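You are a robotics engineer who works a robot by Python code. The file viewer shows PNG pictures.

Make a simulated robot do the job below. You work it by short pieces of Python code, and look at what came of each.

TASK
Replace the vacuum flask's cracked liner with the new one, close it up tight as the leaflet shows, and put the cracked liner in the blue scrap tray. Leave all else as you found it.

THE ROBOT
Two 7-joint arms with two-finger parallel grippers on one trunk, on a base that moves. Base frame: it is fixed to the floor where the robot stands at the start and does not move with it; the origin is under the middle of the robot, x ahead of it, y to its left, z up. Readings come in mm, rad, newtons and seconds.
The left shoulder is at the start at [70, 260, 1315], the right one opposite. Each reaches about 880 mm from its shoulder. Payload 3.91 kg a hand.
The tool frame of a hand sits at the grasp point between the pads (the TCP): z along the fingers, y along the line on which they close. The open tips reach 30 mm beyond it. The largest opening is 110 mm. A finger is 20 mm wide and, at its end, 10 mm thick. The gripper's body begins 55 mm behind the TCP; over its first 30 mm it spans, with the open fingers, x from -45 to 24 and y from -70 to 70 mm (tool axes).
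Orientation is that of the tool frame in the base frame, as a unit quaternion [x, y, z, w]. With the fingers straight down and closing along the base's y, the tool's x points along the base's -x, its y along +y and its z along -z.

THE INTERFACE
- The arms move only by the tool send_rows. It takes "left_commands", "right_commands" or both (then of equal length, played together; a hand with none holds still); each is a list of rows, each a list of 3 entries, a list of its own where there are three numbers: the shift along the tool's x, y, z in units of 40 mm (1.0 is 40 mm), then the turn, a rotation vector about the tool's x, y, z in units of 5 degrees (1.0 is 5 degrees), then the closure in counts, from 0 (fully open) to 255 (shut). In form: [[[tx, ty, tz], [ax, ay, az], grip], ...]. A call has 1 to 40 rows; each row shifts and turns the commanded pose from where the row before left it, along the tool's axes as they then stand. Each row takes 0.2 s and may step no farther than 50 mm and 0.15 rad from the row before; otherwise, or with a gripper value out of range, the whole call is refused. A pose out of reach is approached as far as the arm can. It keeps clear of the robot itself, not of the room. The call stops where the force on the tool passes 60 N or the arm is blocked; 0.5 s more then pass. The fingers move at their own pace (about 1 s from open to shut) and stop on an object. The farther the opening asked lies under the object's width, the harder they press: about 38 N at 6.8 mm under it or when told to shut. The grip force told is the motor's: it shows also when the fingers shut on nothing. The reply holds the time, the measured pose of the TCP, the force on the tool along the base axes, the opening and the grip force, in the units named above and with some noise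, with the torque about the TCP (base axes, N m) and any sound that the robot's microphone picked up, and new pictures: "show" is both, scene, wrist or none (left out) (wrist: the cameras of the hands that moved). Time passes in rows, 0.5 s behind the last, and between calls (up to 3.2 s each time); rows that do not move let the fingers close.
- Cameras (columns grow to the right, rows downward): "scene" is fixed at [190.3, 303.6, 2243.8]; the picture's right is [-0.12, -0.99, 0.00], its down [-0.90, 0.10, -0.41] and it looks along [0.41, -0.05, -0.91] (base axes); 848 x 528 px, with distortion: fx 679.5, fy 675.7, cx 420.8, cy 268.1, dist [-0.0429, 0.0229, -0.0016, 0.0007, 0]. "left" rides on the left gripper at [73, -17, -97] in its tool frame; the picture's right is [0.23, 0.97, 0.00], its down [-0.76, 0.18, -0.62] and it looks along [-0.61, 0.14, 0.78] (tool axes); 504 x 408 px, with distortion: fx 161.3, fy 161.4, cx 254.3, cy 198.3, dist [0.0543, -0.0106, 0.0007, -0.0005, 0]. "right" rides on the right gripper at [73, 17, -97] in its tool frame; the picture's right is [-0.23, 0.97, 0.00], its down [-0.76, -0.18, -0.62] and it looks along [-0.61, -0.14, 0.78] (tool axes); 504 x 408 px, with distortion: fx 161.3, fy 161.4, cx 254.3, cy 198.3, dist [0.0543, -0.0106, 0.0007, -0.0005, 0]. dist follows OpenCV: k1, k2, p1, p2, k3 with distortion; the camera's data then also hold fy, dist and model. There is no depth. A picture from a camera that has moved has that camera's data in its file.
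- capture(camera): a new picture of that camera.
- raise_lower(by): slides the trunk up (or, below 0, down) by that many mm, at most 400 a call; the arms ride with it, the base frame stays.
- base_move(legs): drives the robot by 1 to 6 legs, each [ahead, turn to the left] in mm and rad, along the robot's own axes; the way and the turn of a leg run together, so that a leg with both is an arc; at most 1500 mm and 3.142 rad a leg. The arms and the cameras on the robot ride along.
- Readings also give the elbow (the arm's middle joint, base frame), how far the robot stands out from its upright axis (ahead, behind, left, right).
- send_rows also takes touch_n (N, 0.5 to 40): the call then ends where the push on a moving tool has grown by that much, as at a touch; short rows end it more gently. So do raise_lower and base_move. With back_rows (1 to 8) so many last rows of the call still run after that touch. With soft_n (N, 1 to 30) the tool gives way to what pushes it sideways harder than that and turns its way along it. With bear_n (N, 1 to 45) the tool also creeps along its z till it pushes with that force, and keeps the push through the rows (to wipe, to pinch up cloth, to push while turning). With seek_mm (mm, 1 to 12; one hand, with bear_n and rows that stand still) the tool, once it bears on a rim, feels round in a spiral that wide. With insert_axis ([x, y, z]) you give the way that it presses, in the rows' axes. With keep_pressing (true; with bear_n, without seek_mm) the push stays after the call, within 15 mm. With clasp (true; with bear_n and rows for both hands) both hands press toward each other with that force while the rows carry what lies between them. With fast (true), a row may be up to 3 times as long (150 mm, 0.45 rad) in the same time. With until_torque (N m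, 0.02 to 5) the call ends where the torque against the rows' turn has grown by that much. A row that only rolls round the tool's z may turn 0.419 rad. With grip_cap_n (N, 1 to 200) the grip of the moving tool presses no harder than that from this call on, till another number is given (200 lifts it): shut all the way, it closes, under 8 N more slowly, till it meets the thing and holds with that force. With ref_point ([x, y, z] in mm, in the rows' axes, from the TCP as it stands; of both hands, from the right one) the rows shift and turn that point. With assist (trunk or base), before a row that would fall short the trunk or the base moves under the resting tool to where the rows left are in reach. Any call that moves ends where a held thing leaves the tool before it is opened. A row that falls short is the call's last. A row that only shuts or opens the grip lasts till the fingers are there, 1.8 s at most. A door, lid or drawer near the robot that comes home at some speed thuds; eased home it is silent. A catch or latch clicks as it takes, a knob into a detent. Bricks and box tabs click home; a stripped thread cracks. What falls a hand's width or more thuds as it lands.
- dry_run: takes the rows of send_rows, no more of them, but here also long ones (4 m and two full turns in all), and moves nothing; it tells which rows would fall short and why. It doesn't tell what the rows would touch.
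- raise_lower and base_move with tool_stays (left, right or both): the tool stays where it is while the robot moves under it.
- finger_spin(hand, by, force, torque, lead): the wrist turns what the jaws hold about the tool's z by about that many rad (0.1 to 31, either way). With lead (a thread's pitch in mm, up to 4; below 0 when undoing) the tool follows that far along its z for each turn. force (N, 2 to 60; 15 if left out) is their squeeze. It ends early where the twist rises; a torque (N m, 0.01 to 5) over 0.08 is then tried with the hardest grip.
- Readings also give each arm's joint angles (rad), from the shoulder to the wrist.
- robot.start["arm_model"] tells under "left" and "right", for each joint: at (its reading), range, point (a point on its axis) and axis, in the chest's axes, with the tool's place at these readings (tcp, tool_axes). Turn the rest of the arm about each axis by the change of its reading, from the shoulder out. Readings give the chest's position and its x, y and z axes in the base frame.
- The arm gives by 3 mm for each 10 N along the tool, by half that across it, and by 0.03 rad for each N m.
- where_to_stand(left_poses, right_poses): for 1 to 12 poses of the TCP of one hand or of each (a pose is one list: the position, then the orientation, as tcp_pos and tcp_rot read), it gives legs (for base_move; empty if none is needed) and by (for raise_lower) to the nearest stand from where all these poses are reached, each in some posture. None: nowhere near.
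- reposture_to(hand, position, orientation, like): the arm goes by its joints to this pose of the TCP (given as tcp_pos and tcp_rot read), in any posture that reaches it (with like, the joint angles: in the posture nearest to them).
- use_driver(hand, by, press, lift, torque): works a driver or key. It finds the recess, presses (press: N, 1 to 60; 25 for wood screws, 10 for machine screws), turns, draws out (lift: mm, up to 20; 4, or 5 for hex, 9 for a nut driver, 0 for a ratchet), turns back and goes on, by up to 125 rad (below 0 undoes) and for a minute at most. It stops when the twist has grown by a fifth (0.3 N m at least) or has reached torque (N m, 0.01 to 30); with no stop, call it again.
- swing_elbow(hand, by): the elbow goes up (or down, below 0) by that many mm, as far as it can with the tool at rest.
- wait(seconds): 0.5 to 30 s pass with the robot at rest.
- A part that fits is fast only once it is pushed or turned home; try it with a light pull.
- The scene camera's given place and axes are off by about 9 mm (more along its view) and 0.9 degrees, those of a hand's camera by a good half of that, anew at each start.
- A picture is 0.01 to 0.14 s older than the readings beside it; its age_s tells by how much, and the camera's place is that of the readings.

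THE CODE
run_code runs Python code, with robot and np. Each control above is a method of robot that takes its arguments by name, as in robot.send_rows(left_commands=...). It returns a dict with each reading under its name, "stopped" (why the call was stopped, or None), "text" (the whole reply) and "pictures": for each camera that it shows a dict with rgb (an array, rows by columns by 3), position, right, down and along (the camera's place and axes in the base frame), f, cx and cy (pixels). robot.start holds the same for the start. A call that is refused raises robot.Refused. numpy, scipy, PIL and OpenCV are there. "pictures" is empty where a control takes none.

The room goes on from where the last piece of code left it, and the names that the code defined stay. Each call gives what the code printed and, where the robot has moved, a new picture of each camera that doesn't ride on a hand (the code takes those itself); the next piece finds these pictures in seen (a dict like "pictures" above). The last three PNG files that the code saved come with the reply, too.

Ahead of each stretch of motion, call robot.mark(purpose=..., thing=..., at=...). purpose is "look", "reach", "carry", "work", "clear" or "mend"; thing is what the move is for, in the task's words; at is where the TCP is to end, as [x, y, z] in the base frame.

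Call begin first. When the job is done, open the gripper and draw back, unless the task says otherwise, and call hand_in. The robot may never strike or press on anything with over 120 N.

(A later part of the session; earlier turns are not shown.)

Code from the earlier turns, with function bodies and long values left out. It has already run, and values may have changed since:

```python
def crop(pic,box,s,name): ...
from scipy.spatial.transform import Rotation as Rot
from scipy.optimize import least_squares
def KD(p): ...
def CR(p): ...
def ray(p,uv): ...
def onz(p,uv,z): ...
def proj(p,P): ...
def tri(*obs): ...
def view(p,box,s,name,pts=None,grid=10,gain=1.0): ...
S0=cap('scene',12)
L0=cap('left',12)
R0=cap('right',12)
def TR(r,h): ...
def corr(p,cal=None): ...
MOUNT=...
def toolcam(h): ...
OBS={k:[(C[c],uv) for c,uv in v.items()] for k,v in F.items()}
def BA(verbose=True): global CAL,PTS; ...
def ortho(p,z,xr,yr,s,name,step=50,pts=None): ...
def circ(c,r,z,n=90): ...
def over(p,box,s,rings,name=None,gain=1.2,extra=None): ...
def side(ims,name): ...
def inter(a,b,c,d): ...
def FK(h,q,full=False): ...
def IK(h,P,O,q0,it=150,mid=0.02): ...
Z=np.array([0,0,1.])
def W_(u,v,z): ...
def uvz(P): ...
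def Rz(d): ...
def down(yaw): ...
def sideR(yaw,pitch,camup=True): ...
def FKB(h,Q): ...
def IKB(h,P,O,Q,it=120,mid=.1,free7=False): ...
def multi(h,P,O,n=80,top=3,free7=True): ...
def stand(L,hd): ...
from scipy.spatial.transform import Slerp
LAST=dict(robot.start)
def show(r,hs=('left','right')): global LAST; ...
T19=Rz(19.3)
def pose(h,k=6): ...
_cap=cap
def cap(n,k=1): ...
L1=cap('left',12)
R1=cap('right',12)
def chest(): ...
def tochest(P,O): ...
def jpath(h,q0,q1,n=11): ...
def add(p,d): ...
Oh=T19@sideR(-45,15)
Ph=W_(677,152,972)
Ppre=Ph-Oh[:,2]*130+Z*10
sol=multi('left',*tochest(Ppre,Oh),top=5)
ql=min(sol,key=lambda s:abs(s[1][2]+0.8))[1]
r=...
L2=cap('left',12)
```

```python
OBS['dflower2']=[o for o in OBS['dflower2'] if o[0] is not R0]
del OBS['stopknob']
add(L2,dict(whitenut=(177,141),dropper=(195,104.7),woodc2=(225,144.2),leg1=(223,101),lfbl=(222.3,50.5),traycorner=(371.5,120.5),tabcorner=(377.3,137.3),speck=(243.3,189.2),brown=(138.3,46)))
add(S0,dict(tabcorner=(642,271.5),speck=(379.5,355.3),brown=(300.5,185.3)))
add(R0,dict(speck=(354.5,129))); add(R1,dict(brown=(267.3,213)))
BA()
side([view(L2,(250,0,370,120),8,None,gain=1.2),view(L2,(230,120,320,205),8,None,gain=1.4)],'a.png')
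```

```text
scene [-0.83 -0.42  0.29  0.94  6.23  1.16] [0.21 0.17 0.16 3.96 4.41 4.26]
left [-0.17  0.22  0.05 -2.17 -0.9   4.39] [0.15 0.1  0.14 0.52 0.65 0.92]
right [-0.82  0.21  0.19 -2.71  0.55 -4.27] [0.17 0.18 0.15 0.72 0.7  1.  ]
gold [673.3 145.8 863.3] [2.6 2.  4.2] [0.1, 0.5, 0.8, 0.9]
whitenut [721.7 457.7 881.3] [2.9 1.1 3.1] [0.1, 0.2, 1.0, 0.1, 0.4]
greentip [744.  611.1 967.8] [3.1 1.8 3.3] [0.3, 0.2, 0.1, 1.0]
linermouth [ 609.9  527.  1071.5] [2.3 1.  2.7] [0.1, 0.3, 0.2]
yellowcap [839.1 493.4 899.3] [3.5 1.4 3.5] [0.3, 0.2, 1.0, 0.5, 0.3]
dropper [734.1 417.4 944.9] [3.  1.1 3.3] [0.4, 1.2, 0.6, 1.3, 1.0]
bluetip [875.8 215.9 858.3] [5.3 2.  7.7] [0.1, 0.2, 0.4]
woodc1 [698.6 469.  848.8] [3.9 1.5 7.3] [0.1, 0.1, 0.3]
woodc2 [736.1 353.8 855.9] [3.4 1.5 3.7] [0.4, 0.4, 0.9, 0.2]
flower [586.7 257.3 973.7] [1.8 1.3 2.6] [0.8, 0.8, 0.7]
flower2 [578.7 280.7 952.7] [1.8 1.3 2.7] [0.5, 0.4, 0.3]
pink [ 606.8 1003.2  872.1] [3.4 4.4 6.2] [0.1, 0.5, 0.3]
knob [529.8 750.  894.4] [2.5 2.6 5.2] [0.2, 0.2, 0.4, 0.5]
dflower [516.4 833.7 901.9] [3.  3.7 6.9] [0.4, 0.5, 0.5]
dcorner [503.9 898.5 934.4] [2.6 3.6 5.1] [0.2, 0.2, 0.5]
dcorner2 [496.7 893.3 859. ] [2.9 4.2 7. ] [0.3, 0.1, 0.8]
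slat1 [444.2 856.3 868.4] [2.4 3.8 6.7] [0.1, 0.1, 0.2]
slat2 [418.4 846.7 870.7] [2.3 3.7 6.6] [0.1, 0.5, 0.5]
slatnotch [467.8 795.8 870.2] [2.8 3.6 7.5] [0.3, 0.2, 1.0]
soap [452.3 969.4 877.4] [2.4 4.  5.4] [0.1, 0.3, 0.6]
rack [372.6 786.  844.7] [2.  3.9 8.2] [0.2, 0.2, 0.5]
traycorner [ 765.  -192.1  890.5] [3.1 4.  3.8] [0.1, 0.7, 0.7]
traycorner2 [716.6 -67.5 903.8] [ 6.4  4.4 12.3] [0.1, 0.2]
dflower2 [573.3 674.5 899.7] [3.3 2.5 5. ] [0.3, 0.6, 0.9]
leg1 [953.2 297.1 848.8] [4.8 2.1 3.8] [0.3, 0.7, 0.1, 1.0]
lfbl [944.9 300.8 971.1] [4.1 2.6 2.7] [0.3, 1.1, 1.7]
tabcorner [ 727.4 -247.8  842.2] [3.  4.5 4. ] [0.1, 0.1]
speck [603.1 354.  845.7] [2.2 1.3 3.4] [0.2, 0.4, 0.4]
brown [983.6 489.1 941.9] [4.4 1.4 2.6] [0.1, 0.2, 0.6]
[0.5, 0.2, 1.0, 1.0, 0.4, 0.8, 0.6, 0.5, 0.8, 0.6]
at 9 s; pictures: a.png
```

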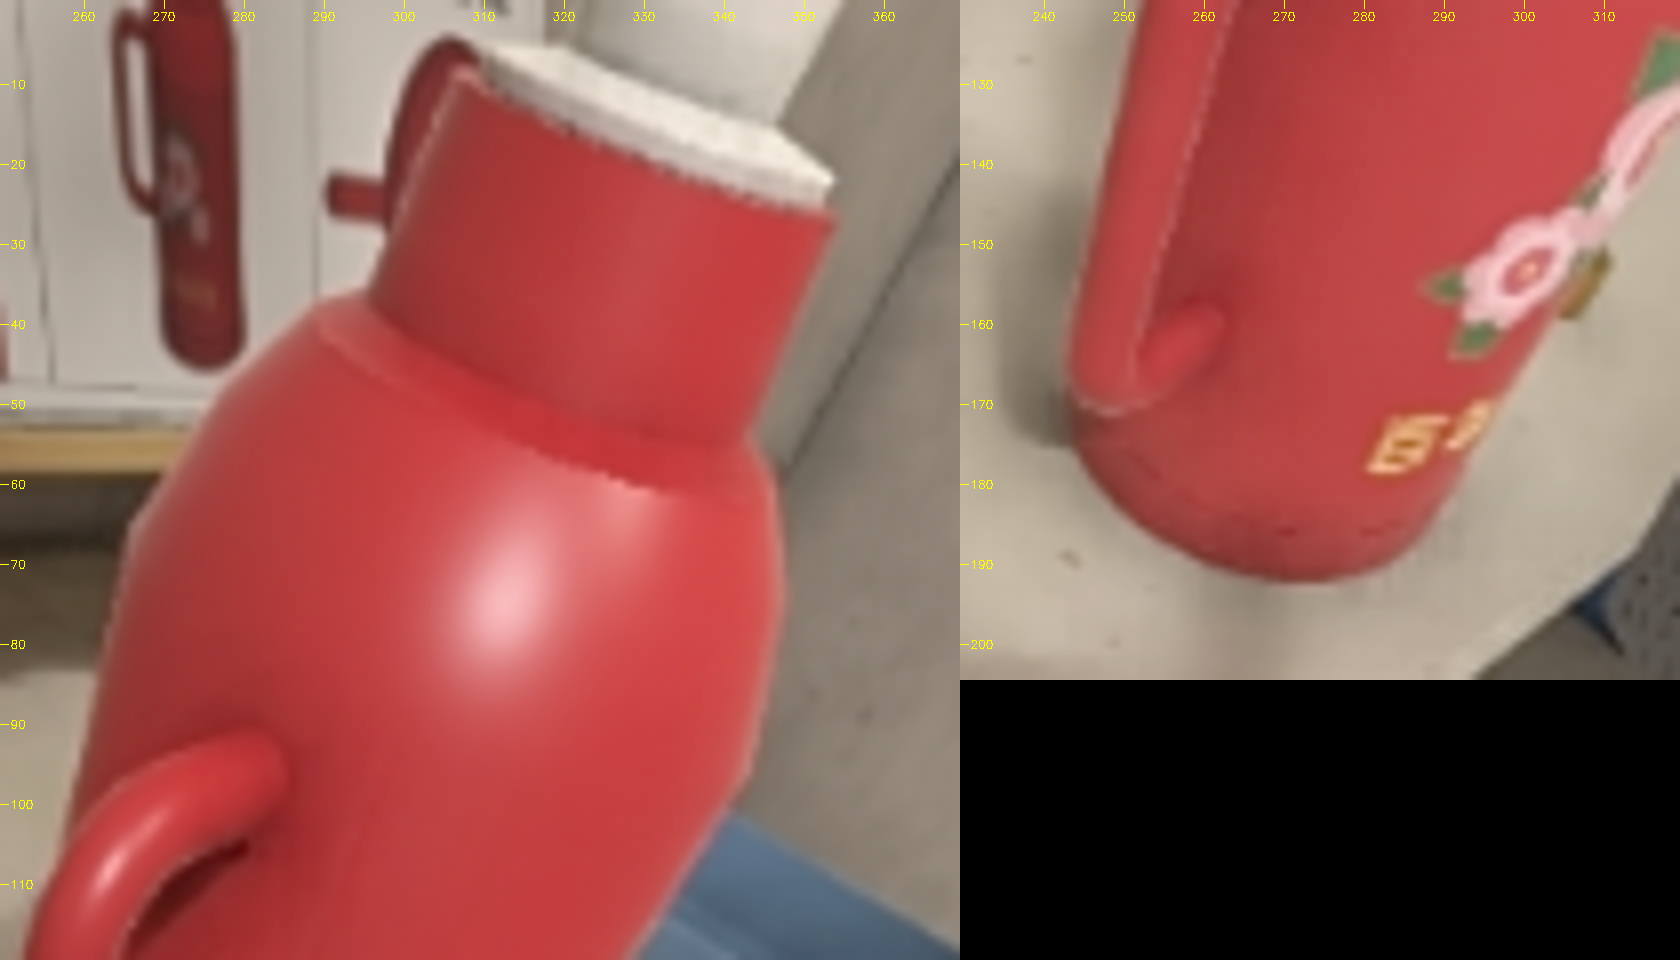

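```python
def rz(p,uv,c):
    o,d=ray(corr(p),uv); t=-((o[:2]-c)@d[:2])/(d[:2]@d[:2]); X=o+t*d
    return np.array([np.linalg.norm(X[:2]-c),X[2]])
def hit(p,uv,c,r):
    o,d=ray(corr(p),uv); a=d[:2]@d[:2]; b=(o[:2]-c)@d[:2]; cc=(o[:2]-c)@(o[:2]-c)-r*r
    t=(-b-np.sqrt(max(b*b-a*cc,0)))/a; return o+t*d
body=[(L2,(257.7,103)),(L2,(263,78)),(L2,(343.3,96)),(L2,(330,116)),(L2,(300,166.5)),(L2,(292,179)),(S0,(379.7,313)),(S0,(383,329)),(S0,(438.3,312)),(S0,(437.8,335)),(R0,(362,141.5)),(R0,(350,132.5)),(L0,(115,183)),(L0,(135,165.7)),(R1,(254,116)),(R1,(221.5,117))]
o=least_squares(lambda x:[rz(p,uv,x[:2])[0]-x[2] for p,uv in body],[632,283,57]); print(o.x.round(1),o.fun.round(1))
c=o.x[:2]
for uv in[(306,8),(295.5,35.5),(354,26.5),(343,53),(289,38.5),(346,60),(265.5,65.5),(343.3,96),(309.5,5.5),(353.7,22),(346.5,15),(321,5.5),(353.5,0)]: print(uv,rz(L2,uv,c).round(1))
print('seam',hit(L2,(270,186),c,o.x[2]).round(1),'bottom',hit(L2,(272,192.3),c,o.x[2]).round(1))
print('neck top',hit(L2,(330,19.7),c,28).round(1),'neck foot',hit(L2,(319,50.5),c,29).round(1),'step',hit(L2,(316,55.5),c,35).round(1))
for p,uv in((S0,(407.8,291.2)),(R1,(234,147.8))): print([onz(corr(p),uv,z).round(1) for z in(1115,1120,1125)])
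print('handle',tri((corr(S0),(366.5,338)),(corr(R0),(399.5,143)),(corr(R1),(270,125)),(corr(L2),(262,108))),tri((corr(S0),(370.5,351)),(corr(R0),(376.5,132)),(corr(R1),(267.5,117.5)),(corr(L2),(248,165.5))))
```

```text
[634.5 282.6  55.9] [ 0.8  1.1  2.   0.8  2.1  1.5  1.4  0.9 -0.9  0.2 -0.4  0.7 -2.6 -0.9
 -5.3 -1.5]
(306, 8) [  27.9 1093.5]
(295.5, 35.5) [  30.1 1071.7]
(354, 26.5) [  28.5 1093.4]
(343, 53) [  30.9 1072.4]
(289, 38.5) [  36.6 1067.7]
(346, 60) [  38.  1068.1]
(265.5, 65.5) [  57.4 1037.1]
(343.3, 96) [  57.8 1037. ]
(309.5, 5.5) [  25.1 1095.9]
(353.7, 22) [  26.  1096.1]
(346.5, 15) [  15.8 1098.7]
(321, 5.5) [  13.4 1098.5]
(353.5, 0) [  16.  1108.9]
seam [583.4 305.4 867.4] bottom [580.  295.1 847.2]
neck top [ 612.5  299.9 1093.5] neck foot [ 610.7  299.3 1071. ] step [ 606.8  304.1 1067.6]
[array([ 634.4,  283.6, 1115. ]), array([ 632.4,  283.7, 1120. ]), array([ 630.4,  283.8, 1125. ])]
[array([ 633.2,  284.6, 1115. ]), array([ 631. ,  284.7, 1120. ]), array([ 628.9,  284.7, 1125. ])]
handle (array([ 587.4,  367.1, 1019.1]), [2.4, 2.2, 0.7, 1.6]) (array([589.2, 367. , 930.3]), [1.9, 1.0, 1.1, 1.6])
at 9 s; pictures: none, as the robot has not moved
```

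```python
GR={'left':0,'right':0}; CMD={}
def gw(w): return float(np.clip(255*(1-w/110.),0,255))
def path(h,wps,v=36,w=0.12,sm=0.8,start=None,N=None,ease=2.5):
    P0,O0=start or CMD.get(h) or pose(h,10)
    Ps=[P0];Os=[O0];Gs=[GR[h]]
    for a in wps:
        Ps.append(np.array(a[0],float) if a[0] is not None else Ps[-1]); Os.append(a[1] if len(a)>1 and a[1] is not None else Os[-1]); Gs.append(a[2] if len(a)>2 and a[2] is not None else Gs[-1])
    s=[0]
    for i in range(1,len(Ps)):
        vv=wps[i-1][3] if len(wps[i-1])>3 else v
        s.append(s[-1]+max(np.linalg.norm(Ps[i]-Ps[i-1])/vv,Rot.from_matrix(Os[i-1].T@Os[i]).magnitude()/w,1e-3))
    T=s[-1]; ds=0.02; ss=np.linspace(0,T,max(int(T/ds),20)+1); ds=ss[1]
    P=np.array([np.interp(ss,s,np.array(Ps)[:,k]) for k in range(3)]).T
    Q=Slerp(s,Rot.from_matrix(np.array(Os)))(np.clip(ss,0,s[-1])).as_quat()
    for i in range(1,len(Q)):
        if Q[i]@Q[i-1]<0: Q[i]*=-1
    G=np.interp(ss,s,Gs); pad=int(ease/2/ds)+1
    def smo(A):
        A=np.vstack([np.tile(A[0],(pad,1)),A,np.tile(A[-1],(pad,1))])
        k=np.hanning(2*pad+1); k/=k.sum()
        B=np.vstack([np.tile(A[0],(pad,1)),A,np.tile(A[-1],(pad,1))])
        return np.array([np.convolve(B[:,j],k,'valid') for j in range(A.shape[1])]).T
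    P=smo(P);Q=smo(Q);G=smo(G[:,None])[:,0]
    n=N or int(np.ceil((len(P)-1)*ds-0.5)); n=max(n,1)
    idx=np.linspace(0,len(P)-1,n+1).round().astype(int)
    return [(P[i],Rot.from_quat(Q[i]).as_matrix(),float(G[i])) for i in idx]
def rows(pl):
    out=[]
    for (P0,O0,_),(P1,O1,g) in zip(pl[:-1],pl[1:]):
        out.append([(O0.T@(P1-P0)/40).tolist(),(np.degrees(Rot.from_matrix(O0.T@O1).as_rotvec())/5).tolist(),int(round(min(max(g,0),255)))])
    return out
def hold(g,n=1): return [[[0,0,0],[0,0,0],int(round(g))] for i in range(n)]
def go(left=None,right=None,dry=False,tail=0,**kw):
    pls={h:p for h,p in(('left',left),('right',right)) if p is not None}
    rs={h:rows(p) for h,p in pls.items()}; n=max(len(r) for r in rs.values())+tail
    for h in rs: rs[h]+=hold(rs[h][-1][2],n-len(rs[h]))
    if dry:
        r=robot.dry_run(**{h+'_commands':rs[h][:40] for h in rs}); print(n,'rows;',r['text']); return
    for i in range(0,n,40):
        r=robot.send_rows(**{h+'_commands':rs[h][i:i+40] for h in rs},**kw)
        if r['stopped']: break
    show(r,list(rs))
    for h in rs:
        GR[h]=rs[h][-1][2]
        if r['stopped'] or any(k in kw for k in('bear_n','soft_n','touch_n','until_torque')): CMD.pop(h,None)
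        else:
            P,O=TR(r,h); CMD[h]=pls[h][-1][:2]
            e=P-CMD[h][0]; ea=np.degrees(Rot.from_matrix(O@CMD[h][1].T).as_rotvec())
            print('   err',h,(T19.T@e).round(1),(T19.T@ea).round(2))
            if np.linalg.norm(e)>5: CMD.pop(h)
    return r
def grip(h,g,n=1,**kw):
    r=robot.send_rows(**{h+'_commands':hold(g,n)},**kw); GR[h]=g; return show(r,[h])
FC=np.array([634.,283.,0]); HB=np.array([588.3,367,975])
Pg=HB-Oh[:,2]*13
pts=np.array([Pg+Oh@np.array([x,y,z]) for x in(-10,10) for y in(-28,28) for z in(0,15,30)]+[Pg+Oh@np.array([x,y,-55]) for x in(-45,24) for y in np.linspace(-70,70,8)])
print('clear of shell',(np.linalg.norm(pts[:,:2]-FC[:2],axis=1)-57).min().round(1),'of liner',(np.linalg.norm(pts[:,:2]-[610,527],axis=1)-44).min().round(1))
pl=path('left',[(Pg-Oh[:,2]*45,Oh,gw(36))],v=25)
pr=path('right',[(FC+Z*1185,down(-90),gw(60))])
go(left=pl,right=pr,dry=True)
```

```text
clear of shell 7.9 of liner 40.1
20 rows; every row is in reach
at 9 s; pictures: scene
```

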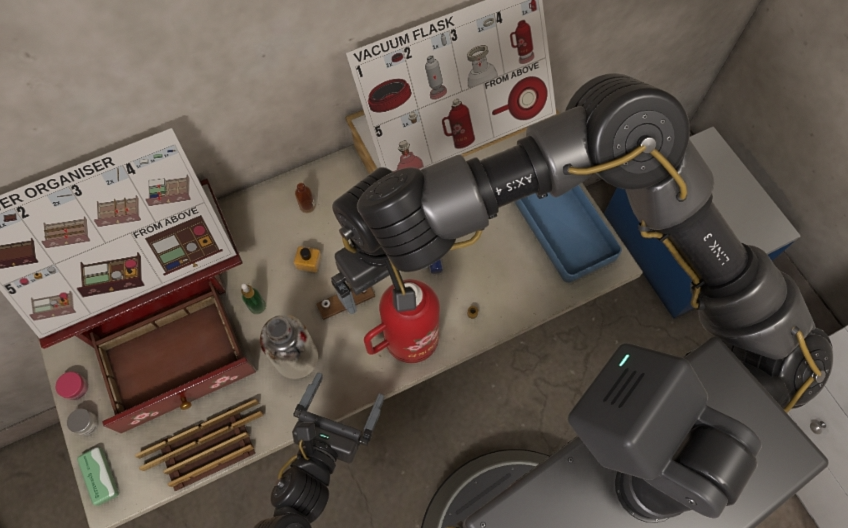

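```python
robot.mark(purpose='reach',thing="flask's stopper and handle",at=[634,283,1185])
r=go(left=pl,right=pr)
L3=cap('left',10);R3=cap('right',10)
rings=[(FC,57,846),(FC,57,867),(FC,57.3,1037),(FC,37,1068),(FC,28.2,1093.5),(FC,25.5,1096),(FC,16,1116)]
bar=[HB+Z*k for k in range(-45,45,3)]
over(L3,(150,0,420,240),5,rings,'a.png',extra=bar);over(R3,(170,60,340,220),7,rings,'b.png')
```

```text
t 13.9 stopped: None
  left uvz [638.5 192.6 988.1] z [ 0.685 -0.681 -0.258] x [ 0.184 -0.181  0.966] F [-0.1, 0.1, 0.1] M [-0.02, 0.02, -0.03] w 35.5 gf 0.1 q [ 0.22  0.74 -0.9   1.78 -0.12  0.04 -2.53]
  right uvz [ 693.1   58.6 1184.9] z [ 0.003  0.004 -1.   ] x [0.333 0.943 0.004] F [0.6, 0.4, 0.6] M [-0.02, 0.0, 0.02] w 60.0 gf 0.1 q [ 1.85 -0.04 -1.92  1.54 -1.22  0.29 -1.08]
  > left joints allow a turn about the tool's z of: [0.524, -5.934]
  > right joints allow a turn about the tool's z of: [4.014, -2.094]
   err left [ 1.6  1.  -1.9] [-0.06  0.03  0.17]
   err right [ 1.2  1.1 -0.1] [ 0.2  -0.16 -0.16]
at 14 s; pictures: scene, a.png, b.png
```

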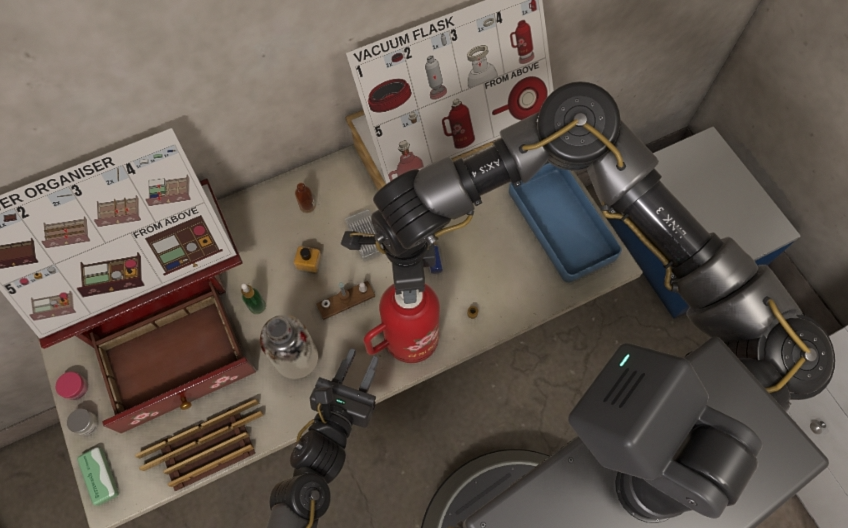

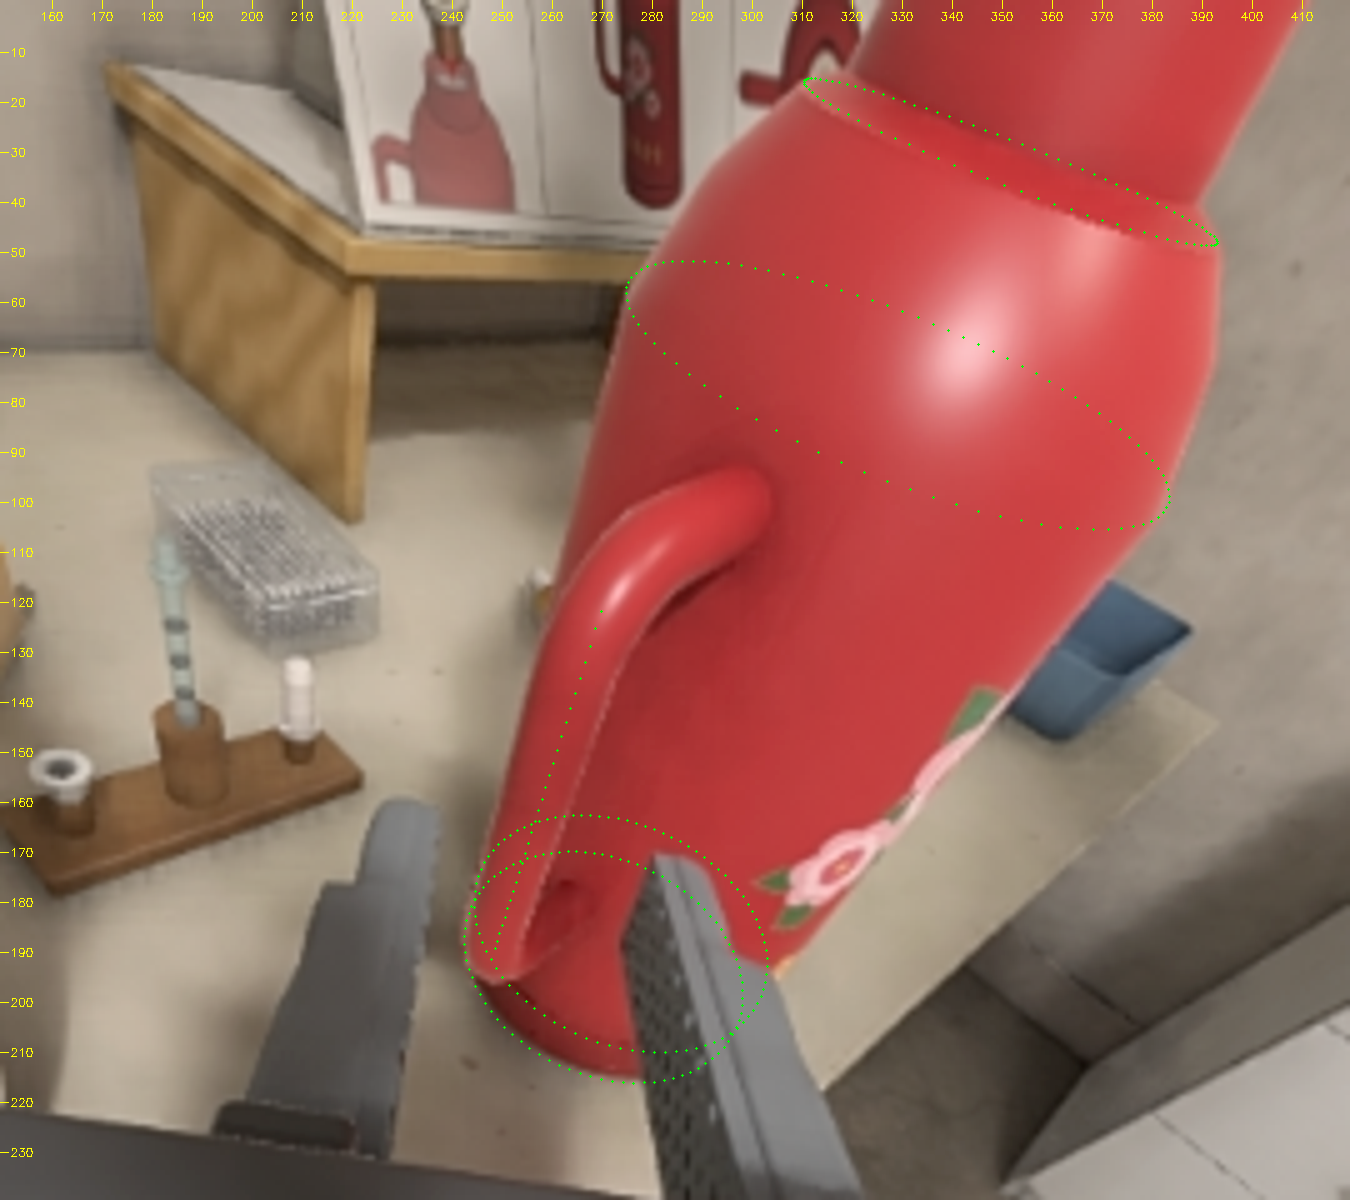

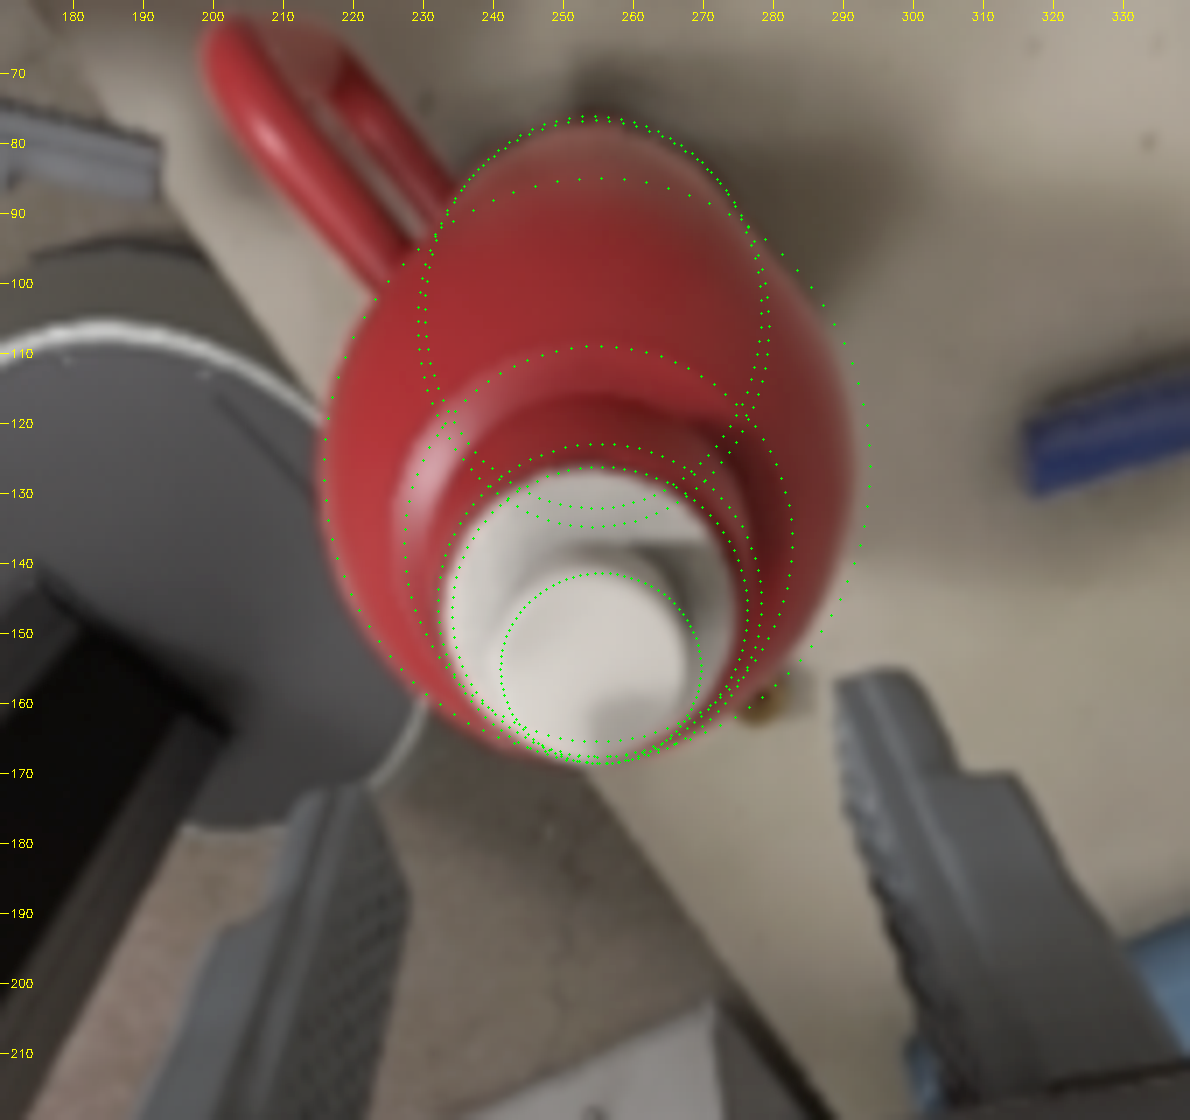

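```python
for h in('left','right'):
    P,O=pose(h,20); print(h,(P-CMD[h][0]).round(2))
FC=np.array([632.6,283.,0])
robot.mark(purpose='reach',thing="flask's stopper and handle",at=[633,283,1132])
r=go(left=path('left',[(Pg,Oh,gw(32))],v=16),right=path('right',[(FC+Z*1132,down(-90),gw(46))],v=18))
L4=cap('left',6);R4=cap('right',6)
rings=[(FC,28.2,1093.5),(FC,25.5,1096),(FC,16,1116)]
side([over(L4,(190,80,350,250),5,rings,extra=bar),over(R4,(170,80,340,250),5,rings)],'a.png')
```

```text
left [ 0.99  0.9  -0.36]
right [0.88 0.47 0.69]
t 15.4 stopped: None
  left uvz [668.6 160.8 977.2] z [ 0.685 -0.682 -0.256] x [ 0.182 -0.18   0.967] F [0.1, 0.3, -0.6] M [0.0, -0.03, -0.03] w 32.6 gf 0.1 q [ 0.29  0.63 -0.93  1.68 -0.13  0.02 -2.56]
  right uvz [ 690.2   59.5 1130.9] z [ 0.002  0.001 -1.   ] x [0.333 0.943 0.001] F [-0.9, -0.3, 0.9] M [0.01, 0.0, 0.01] w 46.7 gf 0.1 q [ 1.76 -0.05 -1.96  1.51 -1.18  0.21 -1.09]
  > left joints allow a turn about the tool's z of: [0.524, -6.109]
  > right joints allow a turn about the tool's z of: [4.189, -2.269]
   err left [ 1.   0.  -1.2] [-0.15 -0.11  0.17]
   err right [-0.4  1.5 -1.1] [ 0.05 -0.1  -0.16]
at 15 s; pictures: scene, a.png
```

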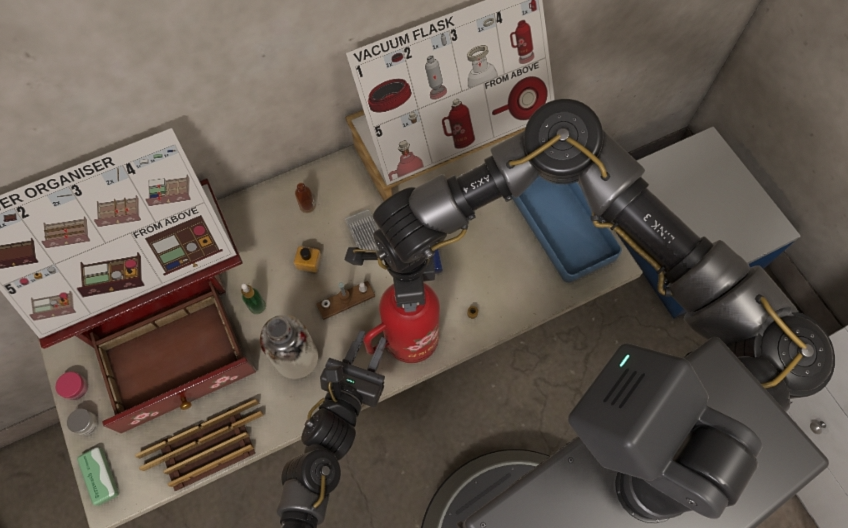

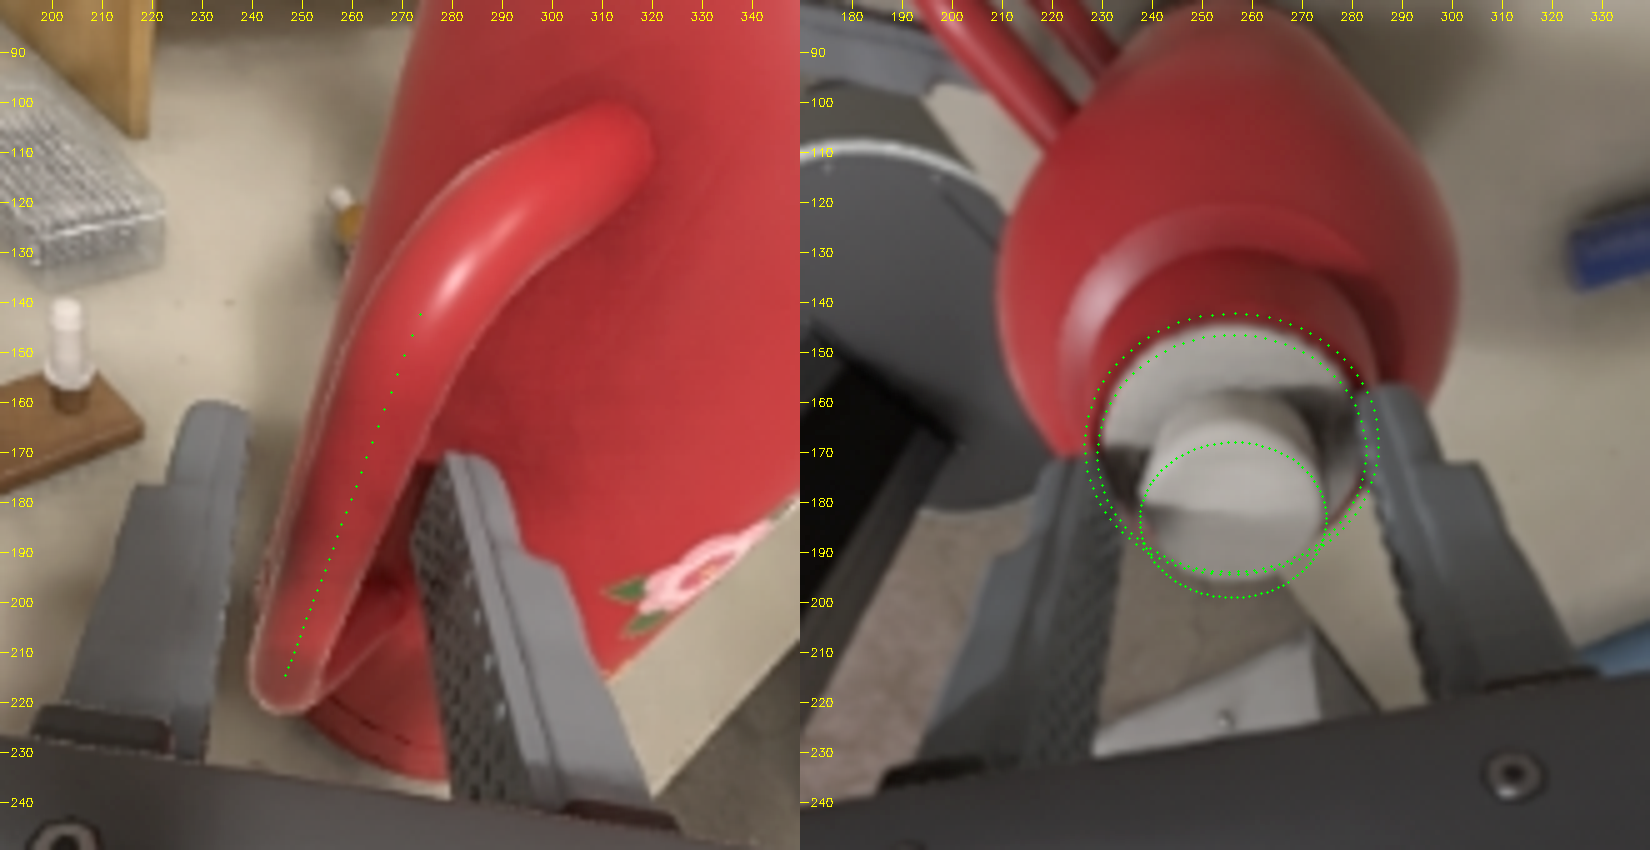

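```python
robot.mark(purpose='work',thing="flask's stopper",at=[633,283,1144])
r=show(robot.send_rows(left_commands=hold(255,1),right_commands=hold(255,1),grip_cap_n=30)); GR.update(left=255,right=255)
R5=cap('right',6)
pr=path('right',[(FC+Z*1144,down(-102),255)],v=2,ease=1.5)
pl=[(CMD['left'][0],CMD['left'][1],255)]*len(pr)
r=go(left=pl,right=pr,touch_n=25)
L6=cap('left',6);R6=cap('right',6)
side([view(L6,(190,80,350,250),5,None),view(R6,(170,80,340,250),5,None)],'a.png')
```

```text
t 16.8 stopped: None
  left uvz [668.8 160.8 977.5] z [ 0.685 -0.682 -0.256] x [ 0.182 -0.18   0.967] F [0.3, 0.6, 0.1] M [0.01, 0.03, 0.01] w 18.8 gf 29.5 q [ 0.29  0.63 -0.93  1.68 -0.13  0.02 -2.56]
  right uvz [ 690.6   59.5 1130.8] z [ 0.002  0.001 -1.   ] x [0.333 0.943 0.001] F [0.0, -1.0, 0.3] M [0.02, 0.03, 0.0] w 30.9 gf 30.5 q [ 1.76 -0.05 -1.96  1.51 -1.18  0.21 -1.09]
  > left joints allow a turn about the tool's z of: [0.524, -6.109]
  > right joints allow a turn about the tool's z of: [4.189, -2.269]
t 18.6 stopped: None
  left uvz [668.7 160.6 977.5] z [ 0.685 -0.682 -0.256] x [ 0.182 -0.18   0.967] F [-0.7, 1.3, 0.4] M [0.03, 0.03, 0.1] w 18.8 gf 29.7 q [ 0.29  0.63 -0.93  1.68 -0.13  0.02 -2.56]
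  right uvz [ 691.8   60.7 1143.2] z [ 0.  0. -1.] x [0.518 0.855 0.   ] F [0.0, -1.0, 0.1] M [-0.02, 0.02, -0.02] w 30.9 gf 30.3 q [ 1.76 -0.04 -1.92  1.51 -1.22  0.21 -0.89]
  > left joints allow a turn about the tool's z of: [0.524, -6.109]
  > right joints allow a turn about the tool's z of: [3.84, -2.443]
at 19 s; pictures: scene, a.png
```

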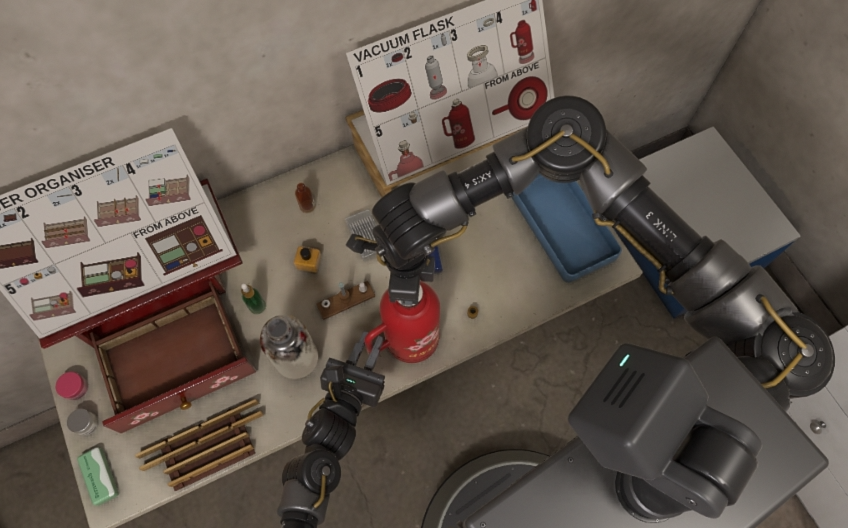

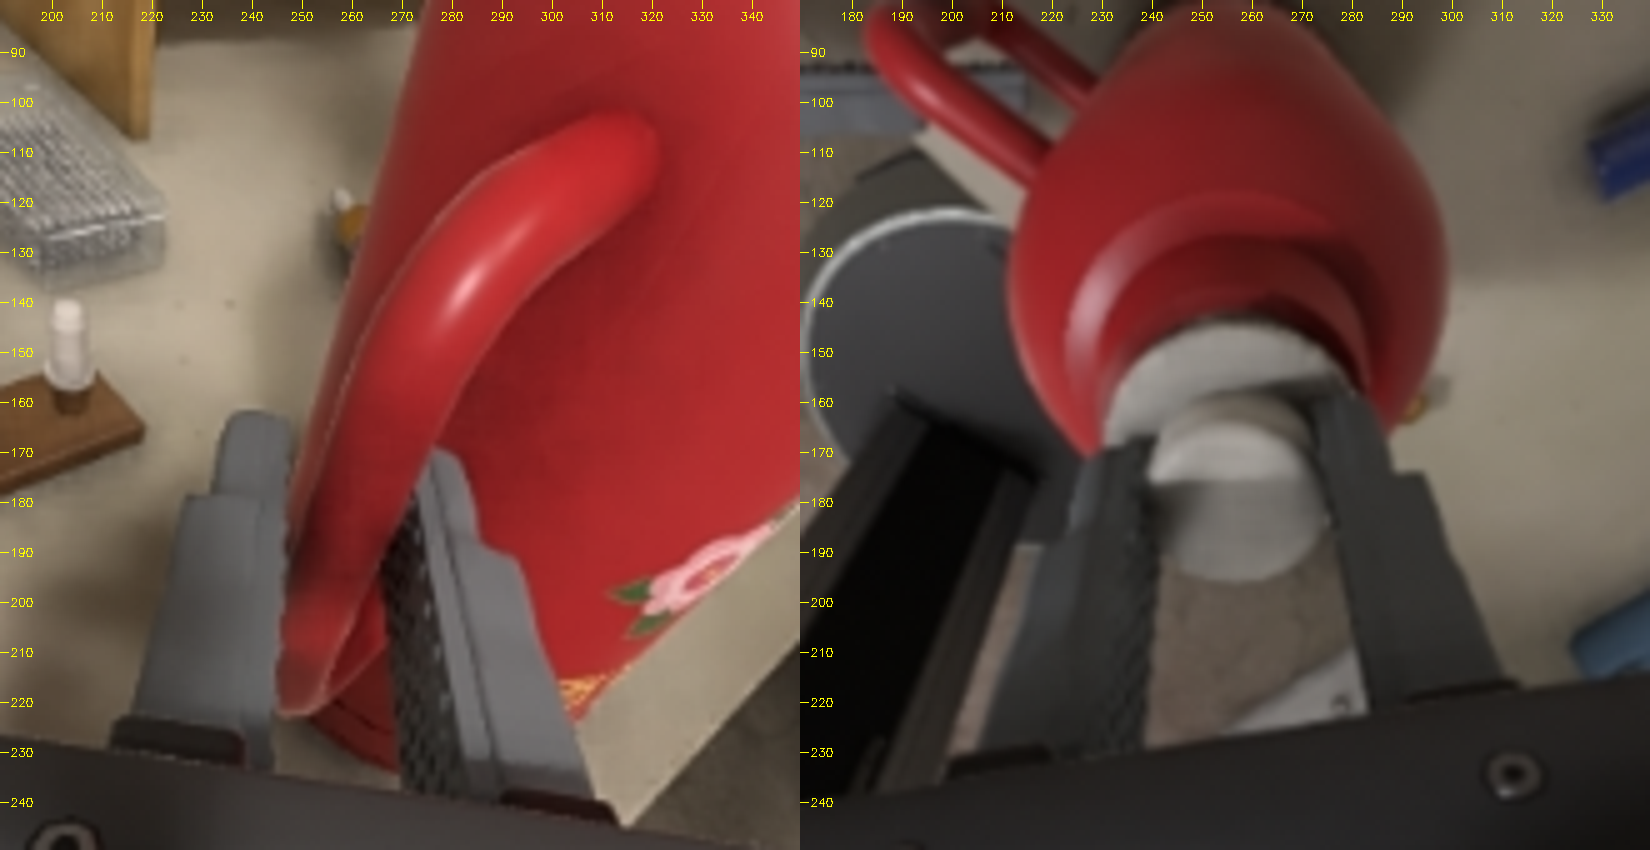

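```python
SP=W_(700,-243,0)
robot.mark(purpose='carry',thing="flask's stopper",at=(SP+Z*935).round().tolist())
CMD['right']=(FC+Z*1144,down(-102)); CMD['left']=(Pg,Oh)
pr=path('right',[(FC+Z*1200,down(-106),255,18),(W_(695,-90,1190),down(-150),255),(SP+Z*1070,down(-195),255),(SP+Z*935,down(-212),255,26)],w=.14)
Oobs=T19@sideR(-42,9); Pobs=W_(585,232,1000)
pl=path('left',[(Pg-Oh[:,2]*55,Oh,gw(40),20),(Pobs,Oobs,gw(90),20)],start=(Pg,Oh))
pl=[(Pg,Oh,255)]*3+[(Pg,Oh,gw(36))]*4+[(a,b,min(g,gw(36))) for a,b,g in pl]
go(left=pl,right=pr,dry=True)
r=go(left=pl,right=pr)
L7=cap('left',10);R7=cap('right',8);S7=cap('scene',8)
view(L7,(60,0,440,250),4,'a.png',grid=20); side([view(R7,(170,80,340,250),5,None),view(S7,(370,260,450,370),8,None)],'b.png')
```

```text
22 rows; every row is in reach
t 23.5 stopped: None
  left uvz [586.5 232.1 998. ] z [ 0.738 -0.658 -0.153] x [ 0.116 -0.101  0.988] F [0.1, 0.0, 0.4] M [-0.01, 0.02, 0.02] w 89.8 gf 0.1 q [ 0.04  0.85 -0.86  1.86  0.06  0.18 -2.57]
  right uvz [ 699.5 -240.6  934.5] z [ 0.001  0.004 -1.   ] x [ 0.621 -0.784 -0.003] F [0.0, -0.4, -0.3] M [0.03, 0.0, 0.0] w 30.9 gf 30.5 q [ 1.36  0.63 -2.09  1.65 -0.94 -0.21  0.47]
  > left joints allow a turn about the tool's z of: [0.524, -5.934]
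  > right joints allow a turn about the tool's z of: [2.618, -3.665]
   err left [ 1.5  0.1 -2. ] [-0.18 -0.06  0.29]
   err right [-0.5  2.4 -0.5] [ 0.25 -0.04 -0.3 ]
at 23 s; pictures: scene, a.png, b.png
```

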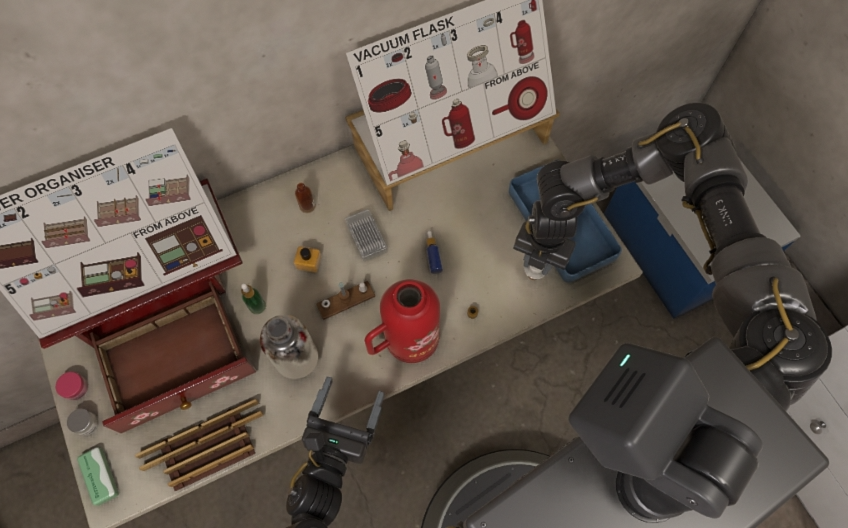

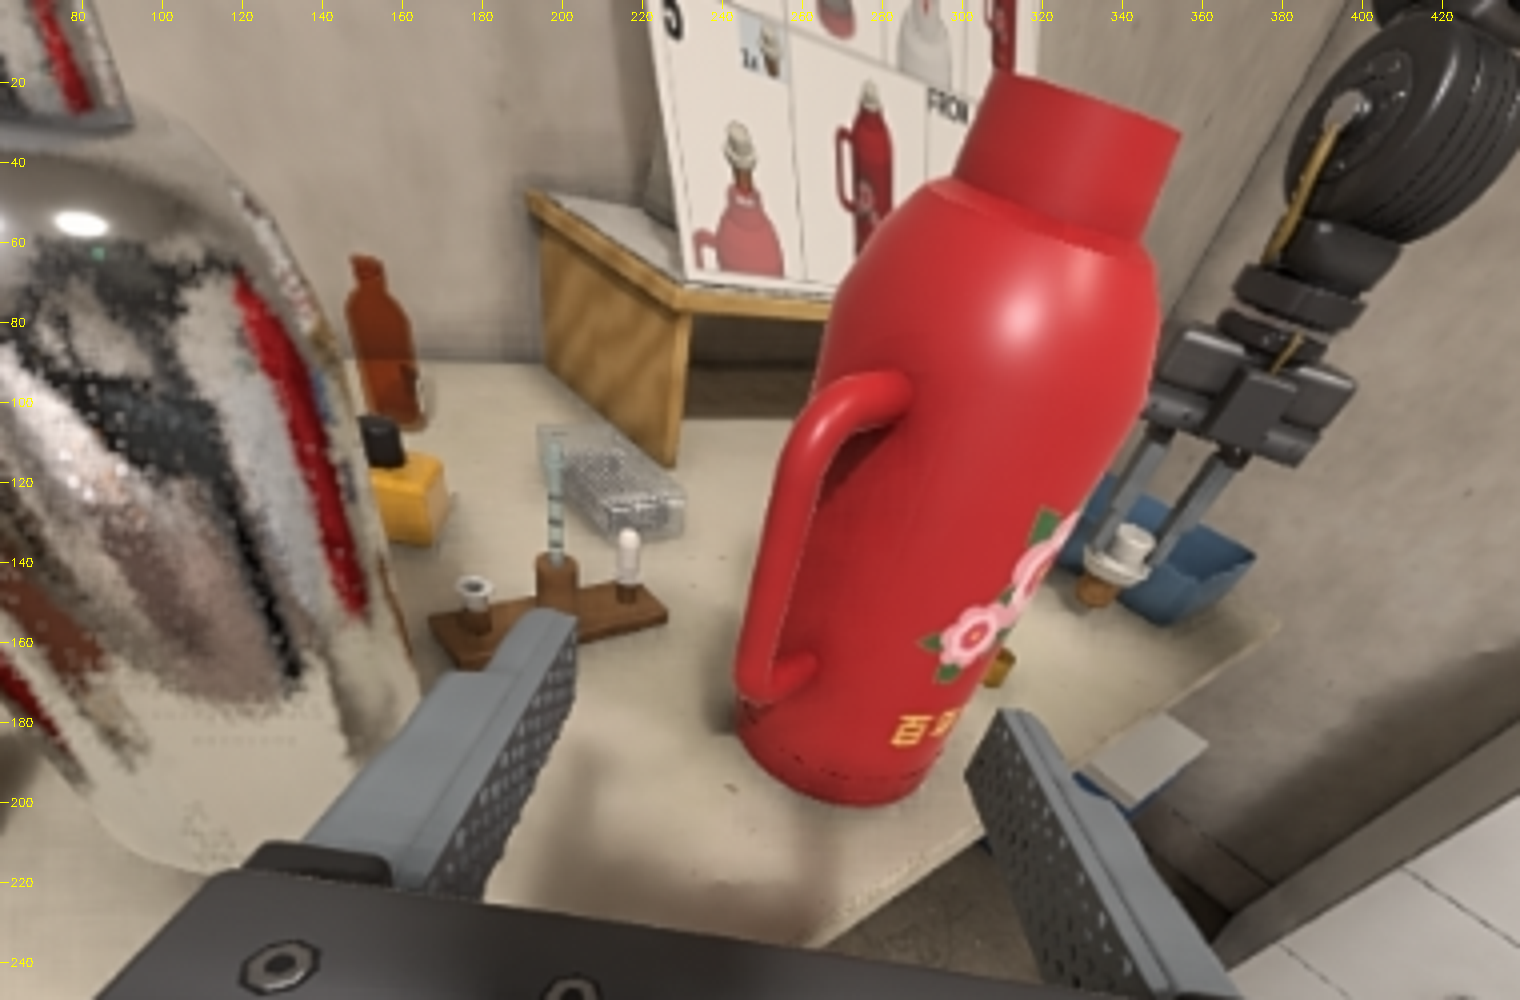

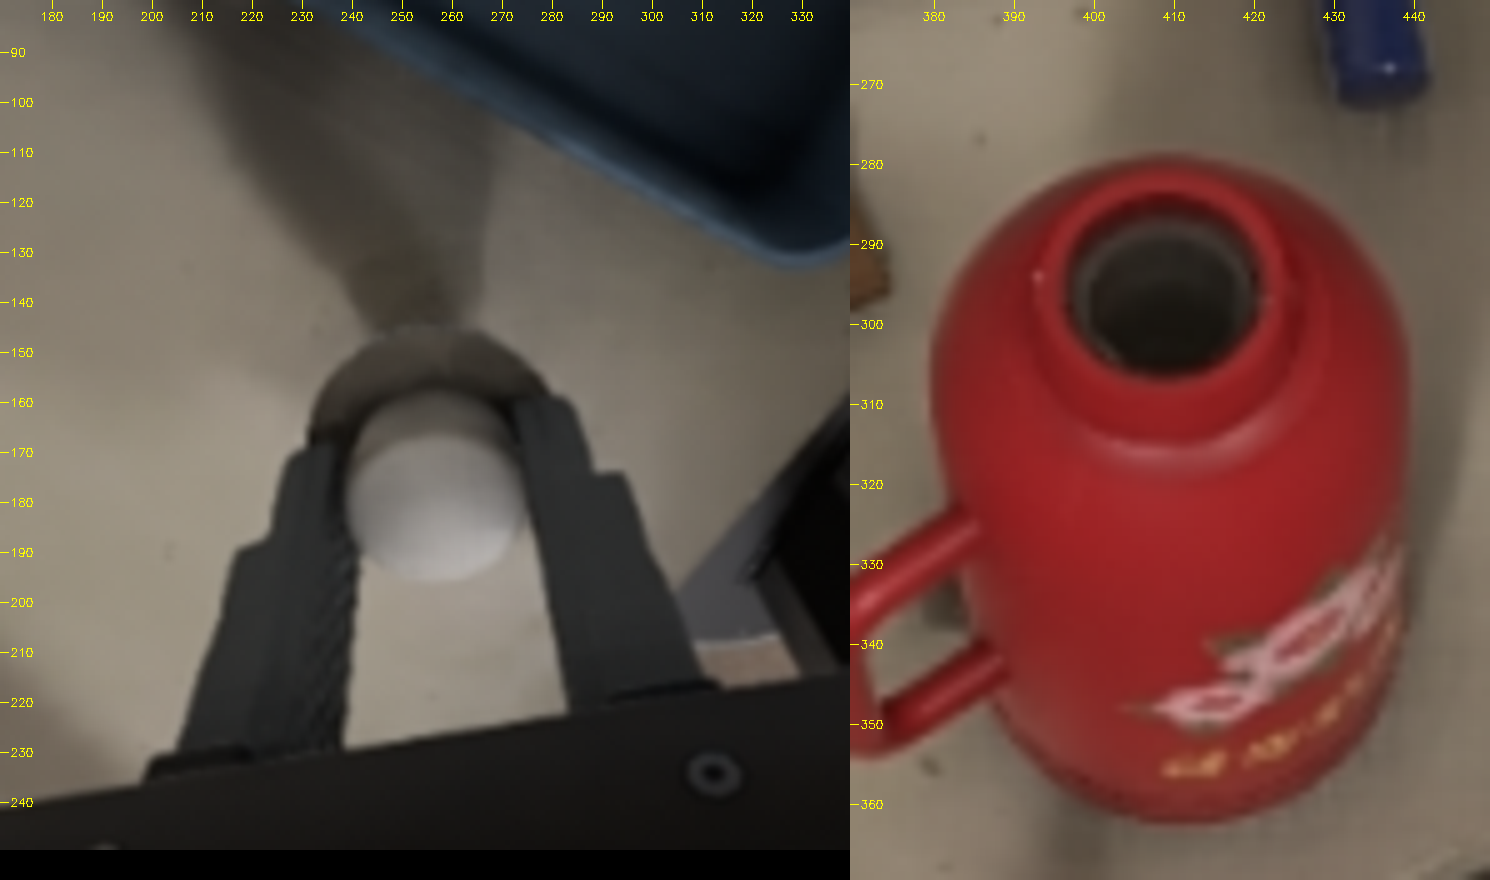

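```python
c2=pose('right')[0][:2]
print('cork bottom',hit(L7,(332.5,151),c2,13).round(1))
r=go(right=path('right',[(SP+Z*912,None,None,10),(SP+Z*895,None,None,2)],ease=1.5),touch_n=2.5)
L8=cap('left',6); view(L8,(300,110,380,180),10,'a.png')
```

```text
cork bottom [731.7  11.7 864.2]
t 25.0 stopped: stopped in row 3 (right hand): the force on the tool changed by as much as was asked; the commanded pose now lies on the row's line, as far along as the tool got
  right uvz [ 701.1 -241.9  920.8] z [ 0.002  0.003 -1.   ] x [ 0.623 -0.782 -0.001] F [0.7, 0.2, 0.5] M [0.04, 0.01, -0.03] w 30.9 gf 30.3 q [ 1.34  0.62 -2.09  1.61 -0.92 -0.22  0.44]
  > right joints allow a turn about the tool's z of: [2.793, -3.491]
  > stopped in row 3 (right hand): the force on the tool changed by as much as was asked; the commanded pose now lies on the row's line, as far along as the tool got
at 25 s; pictures: scene, a.png
```

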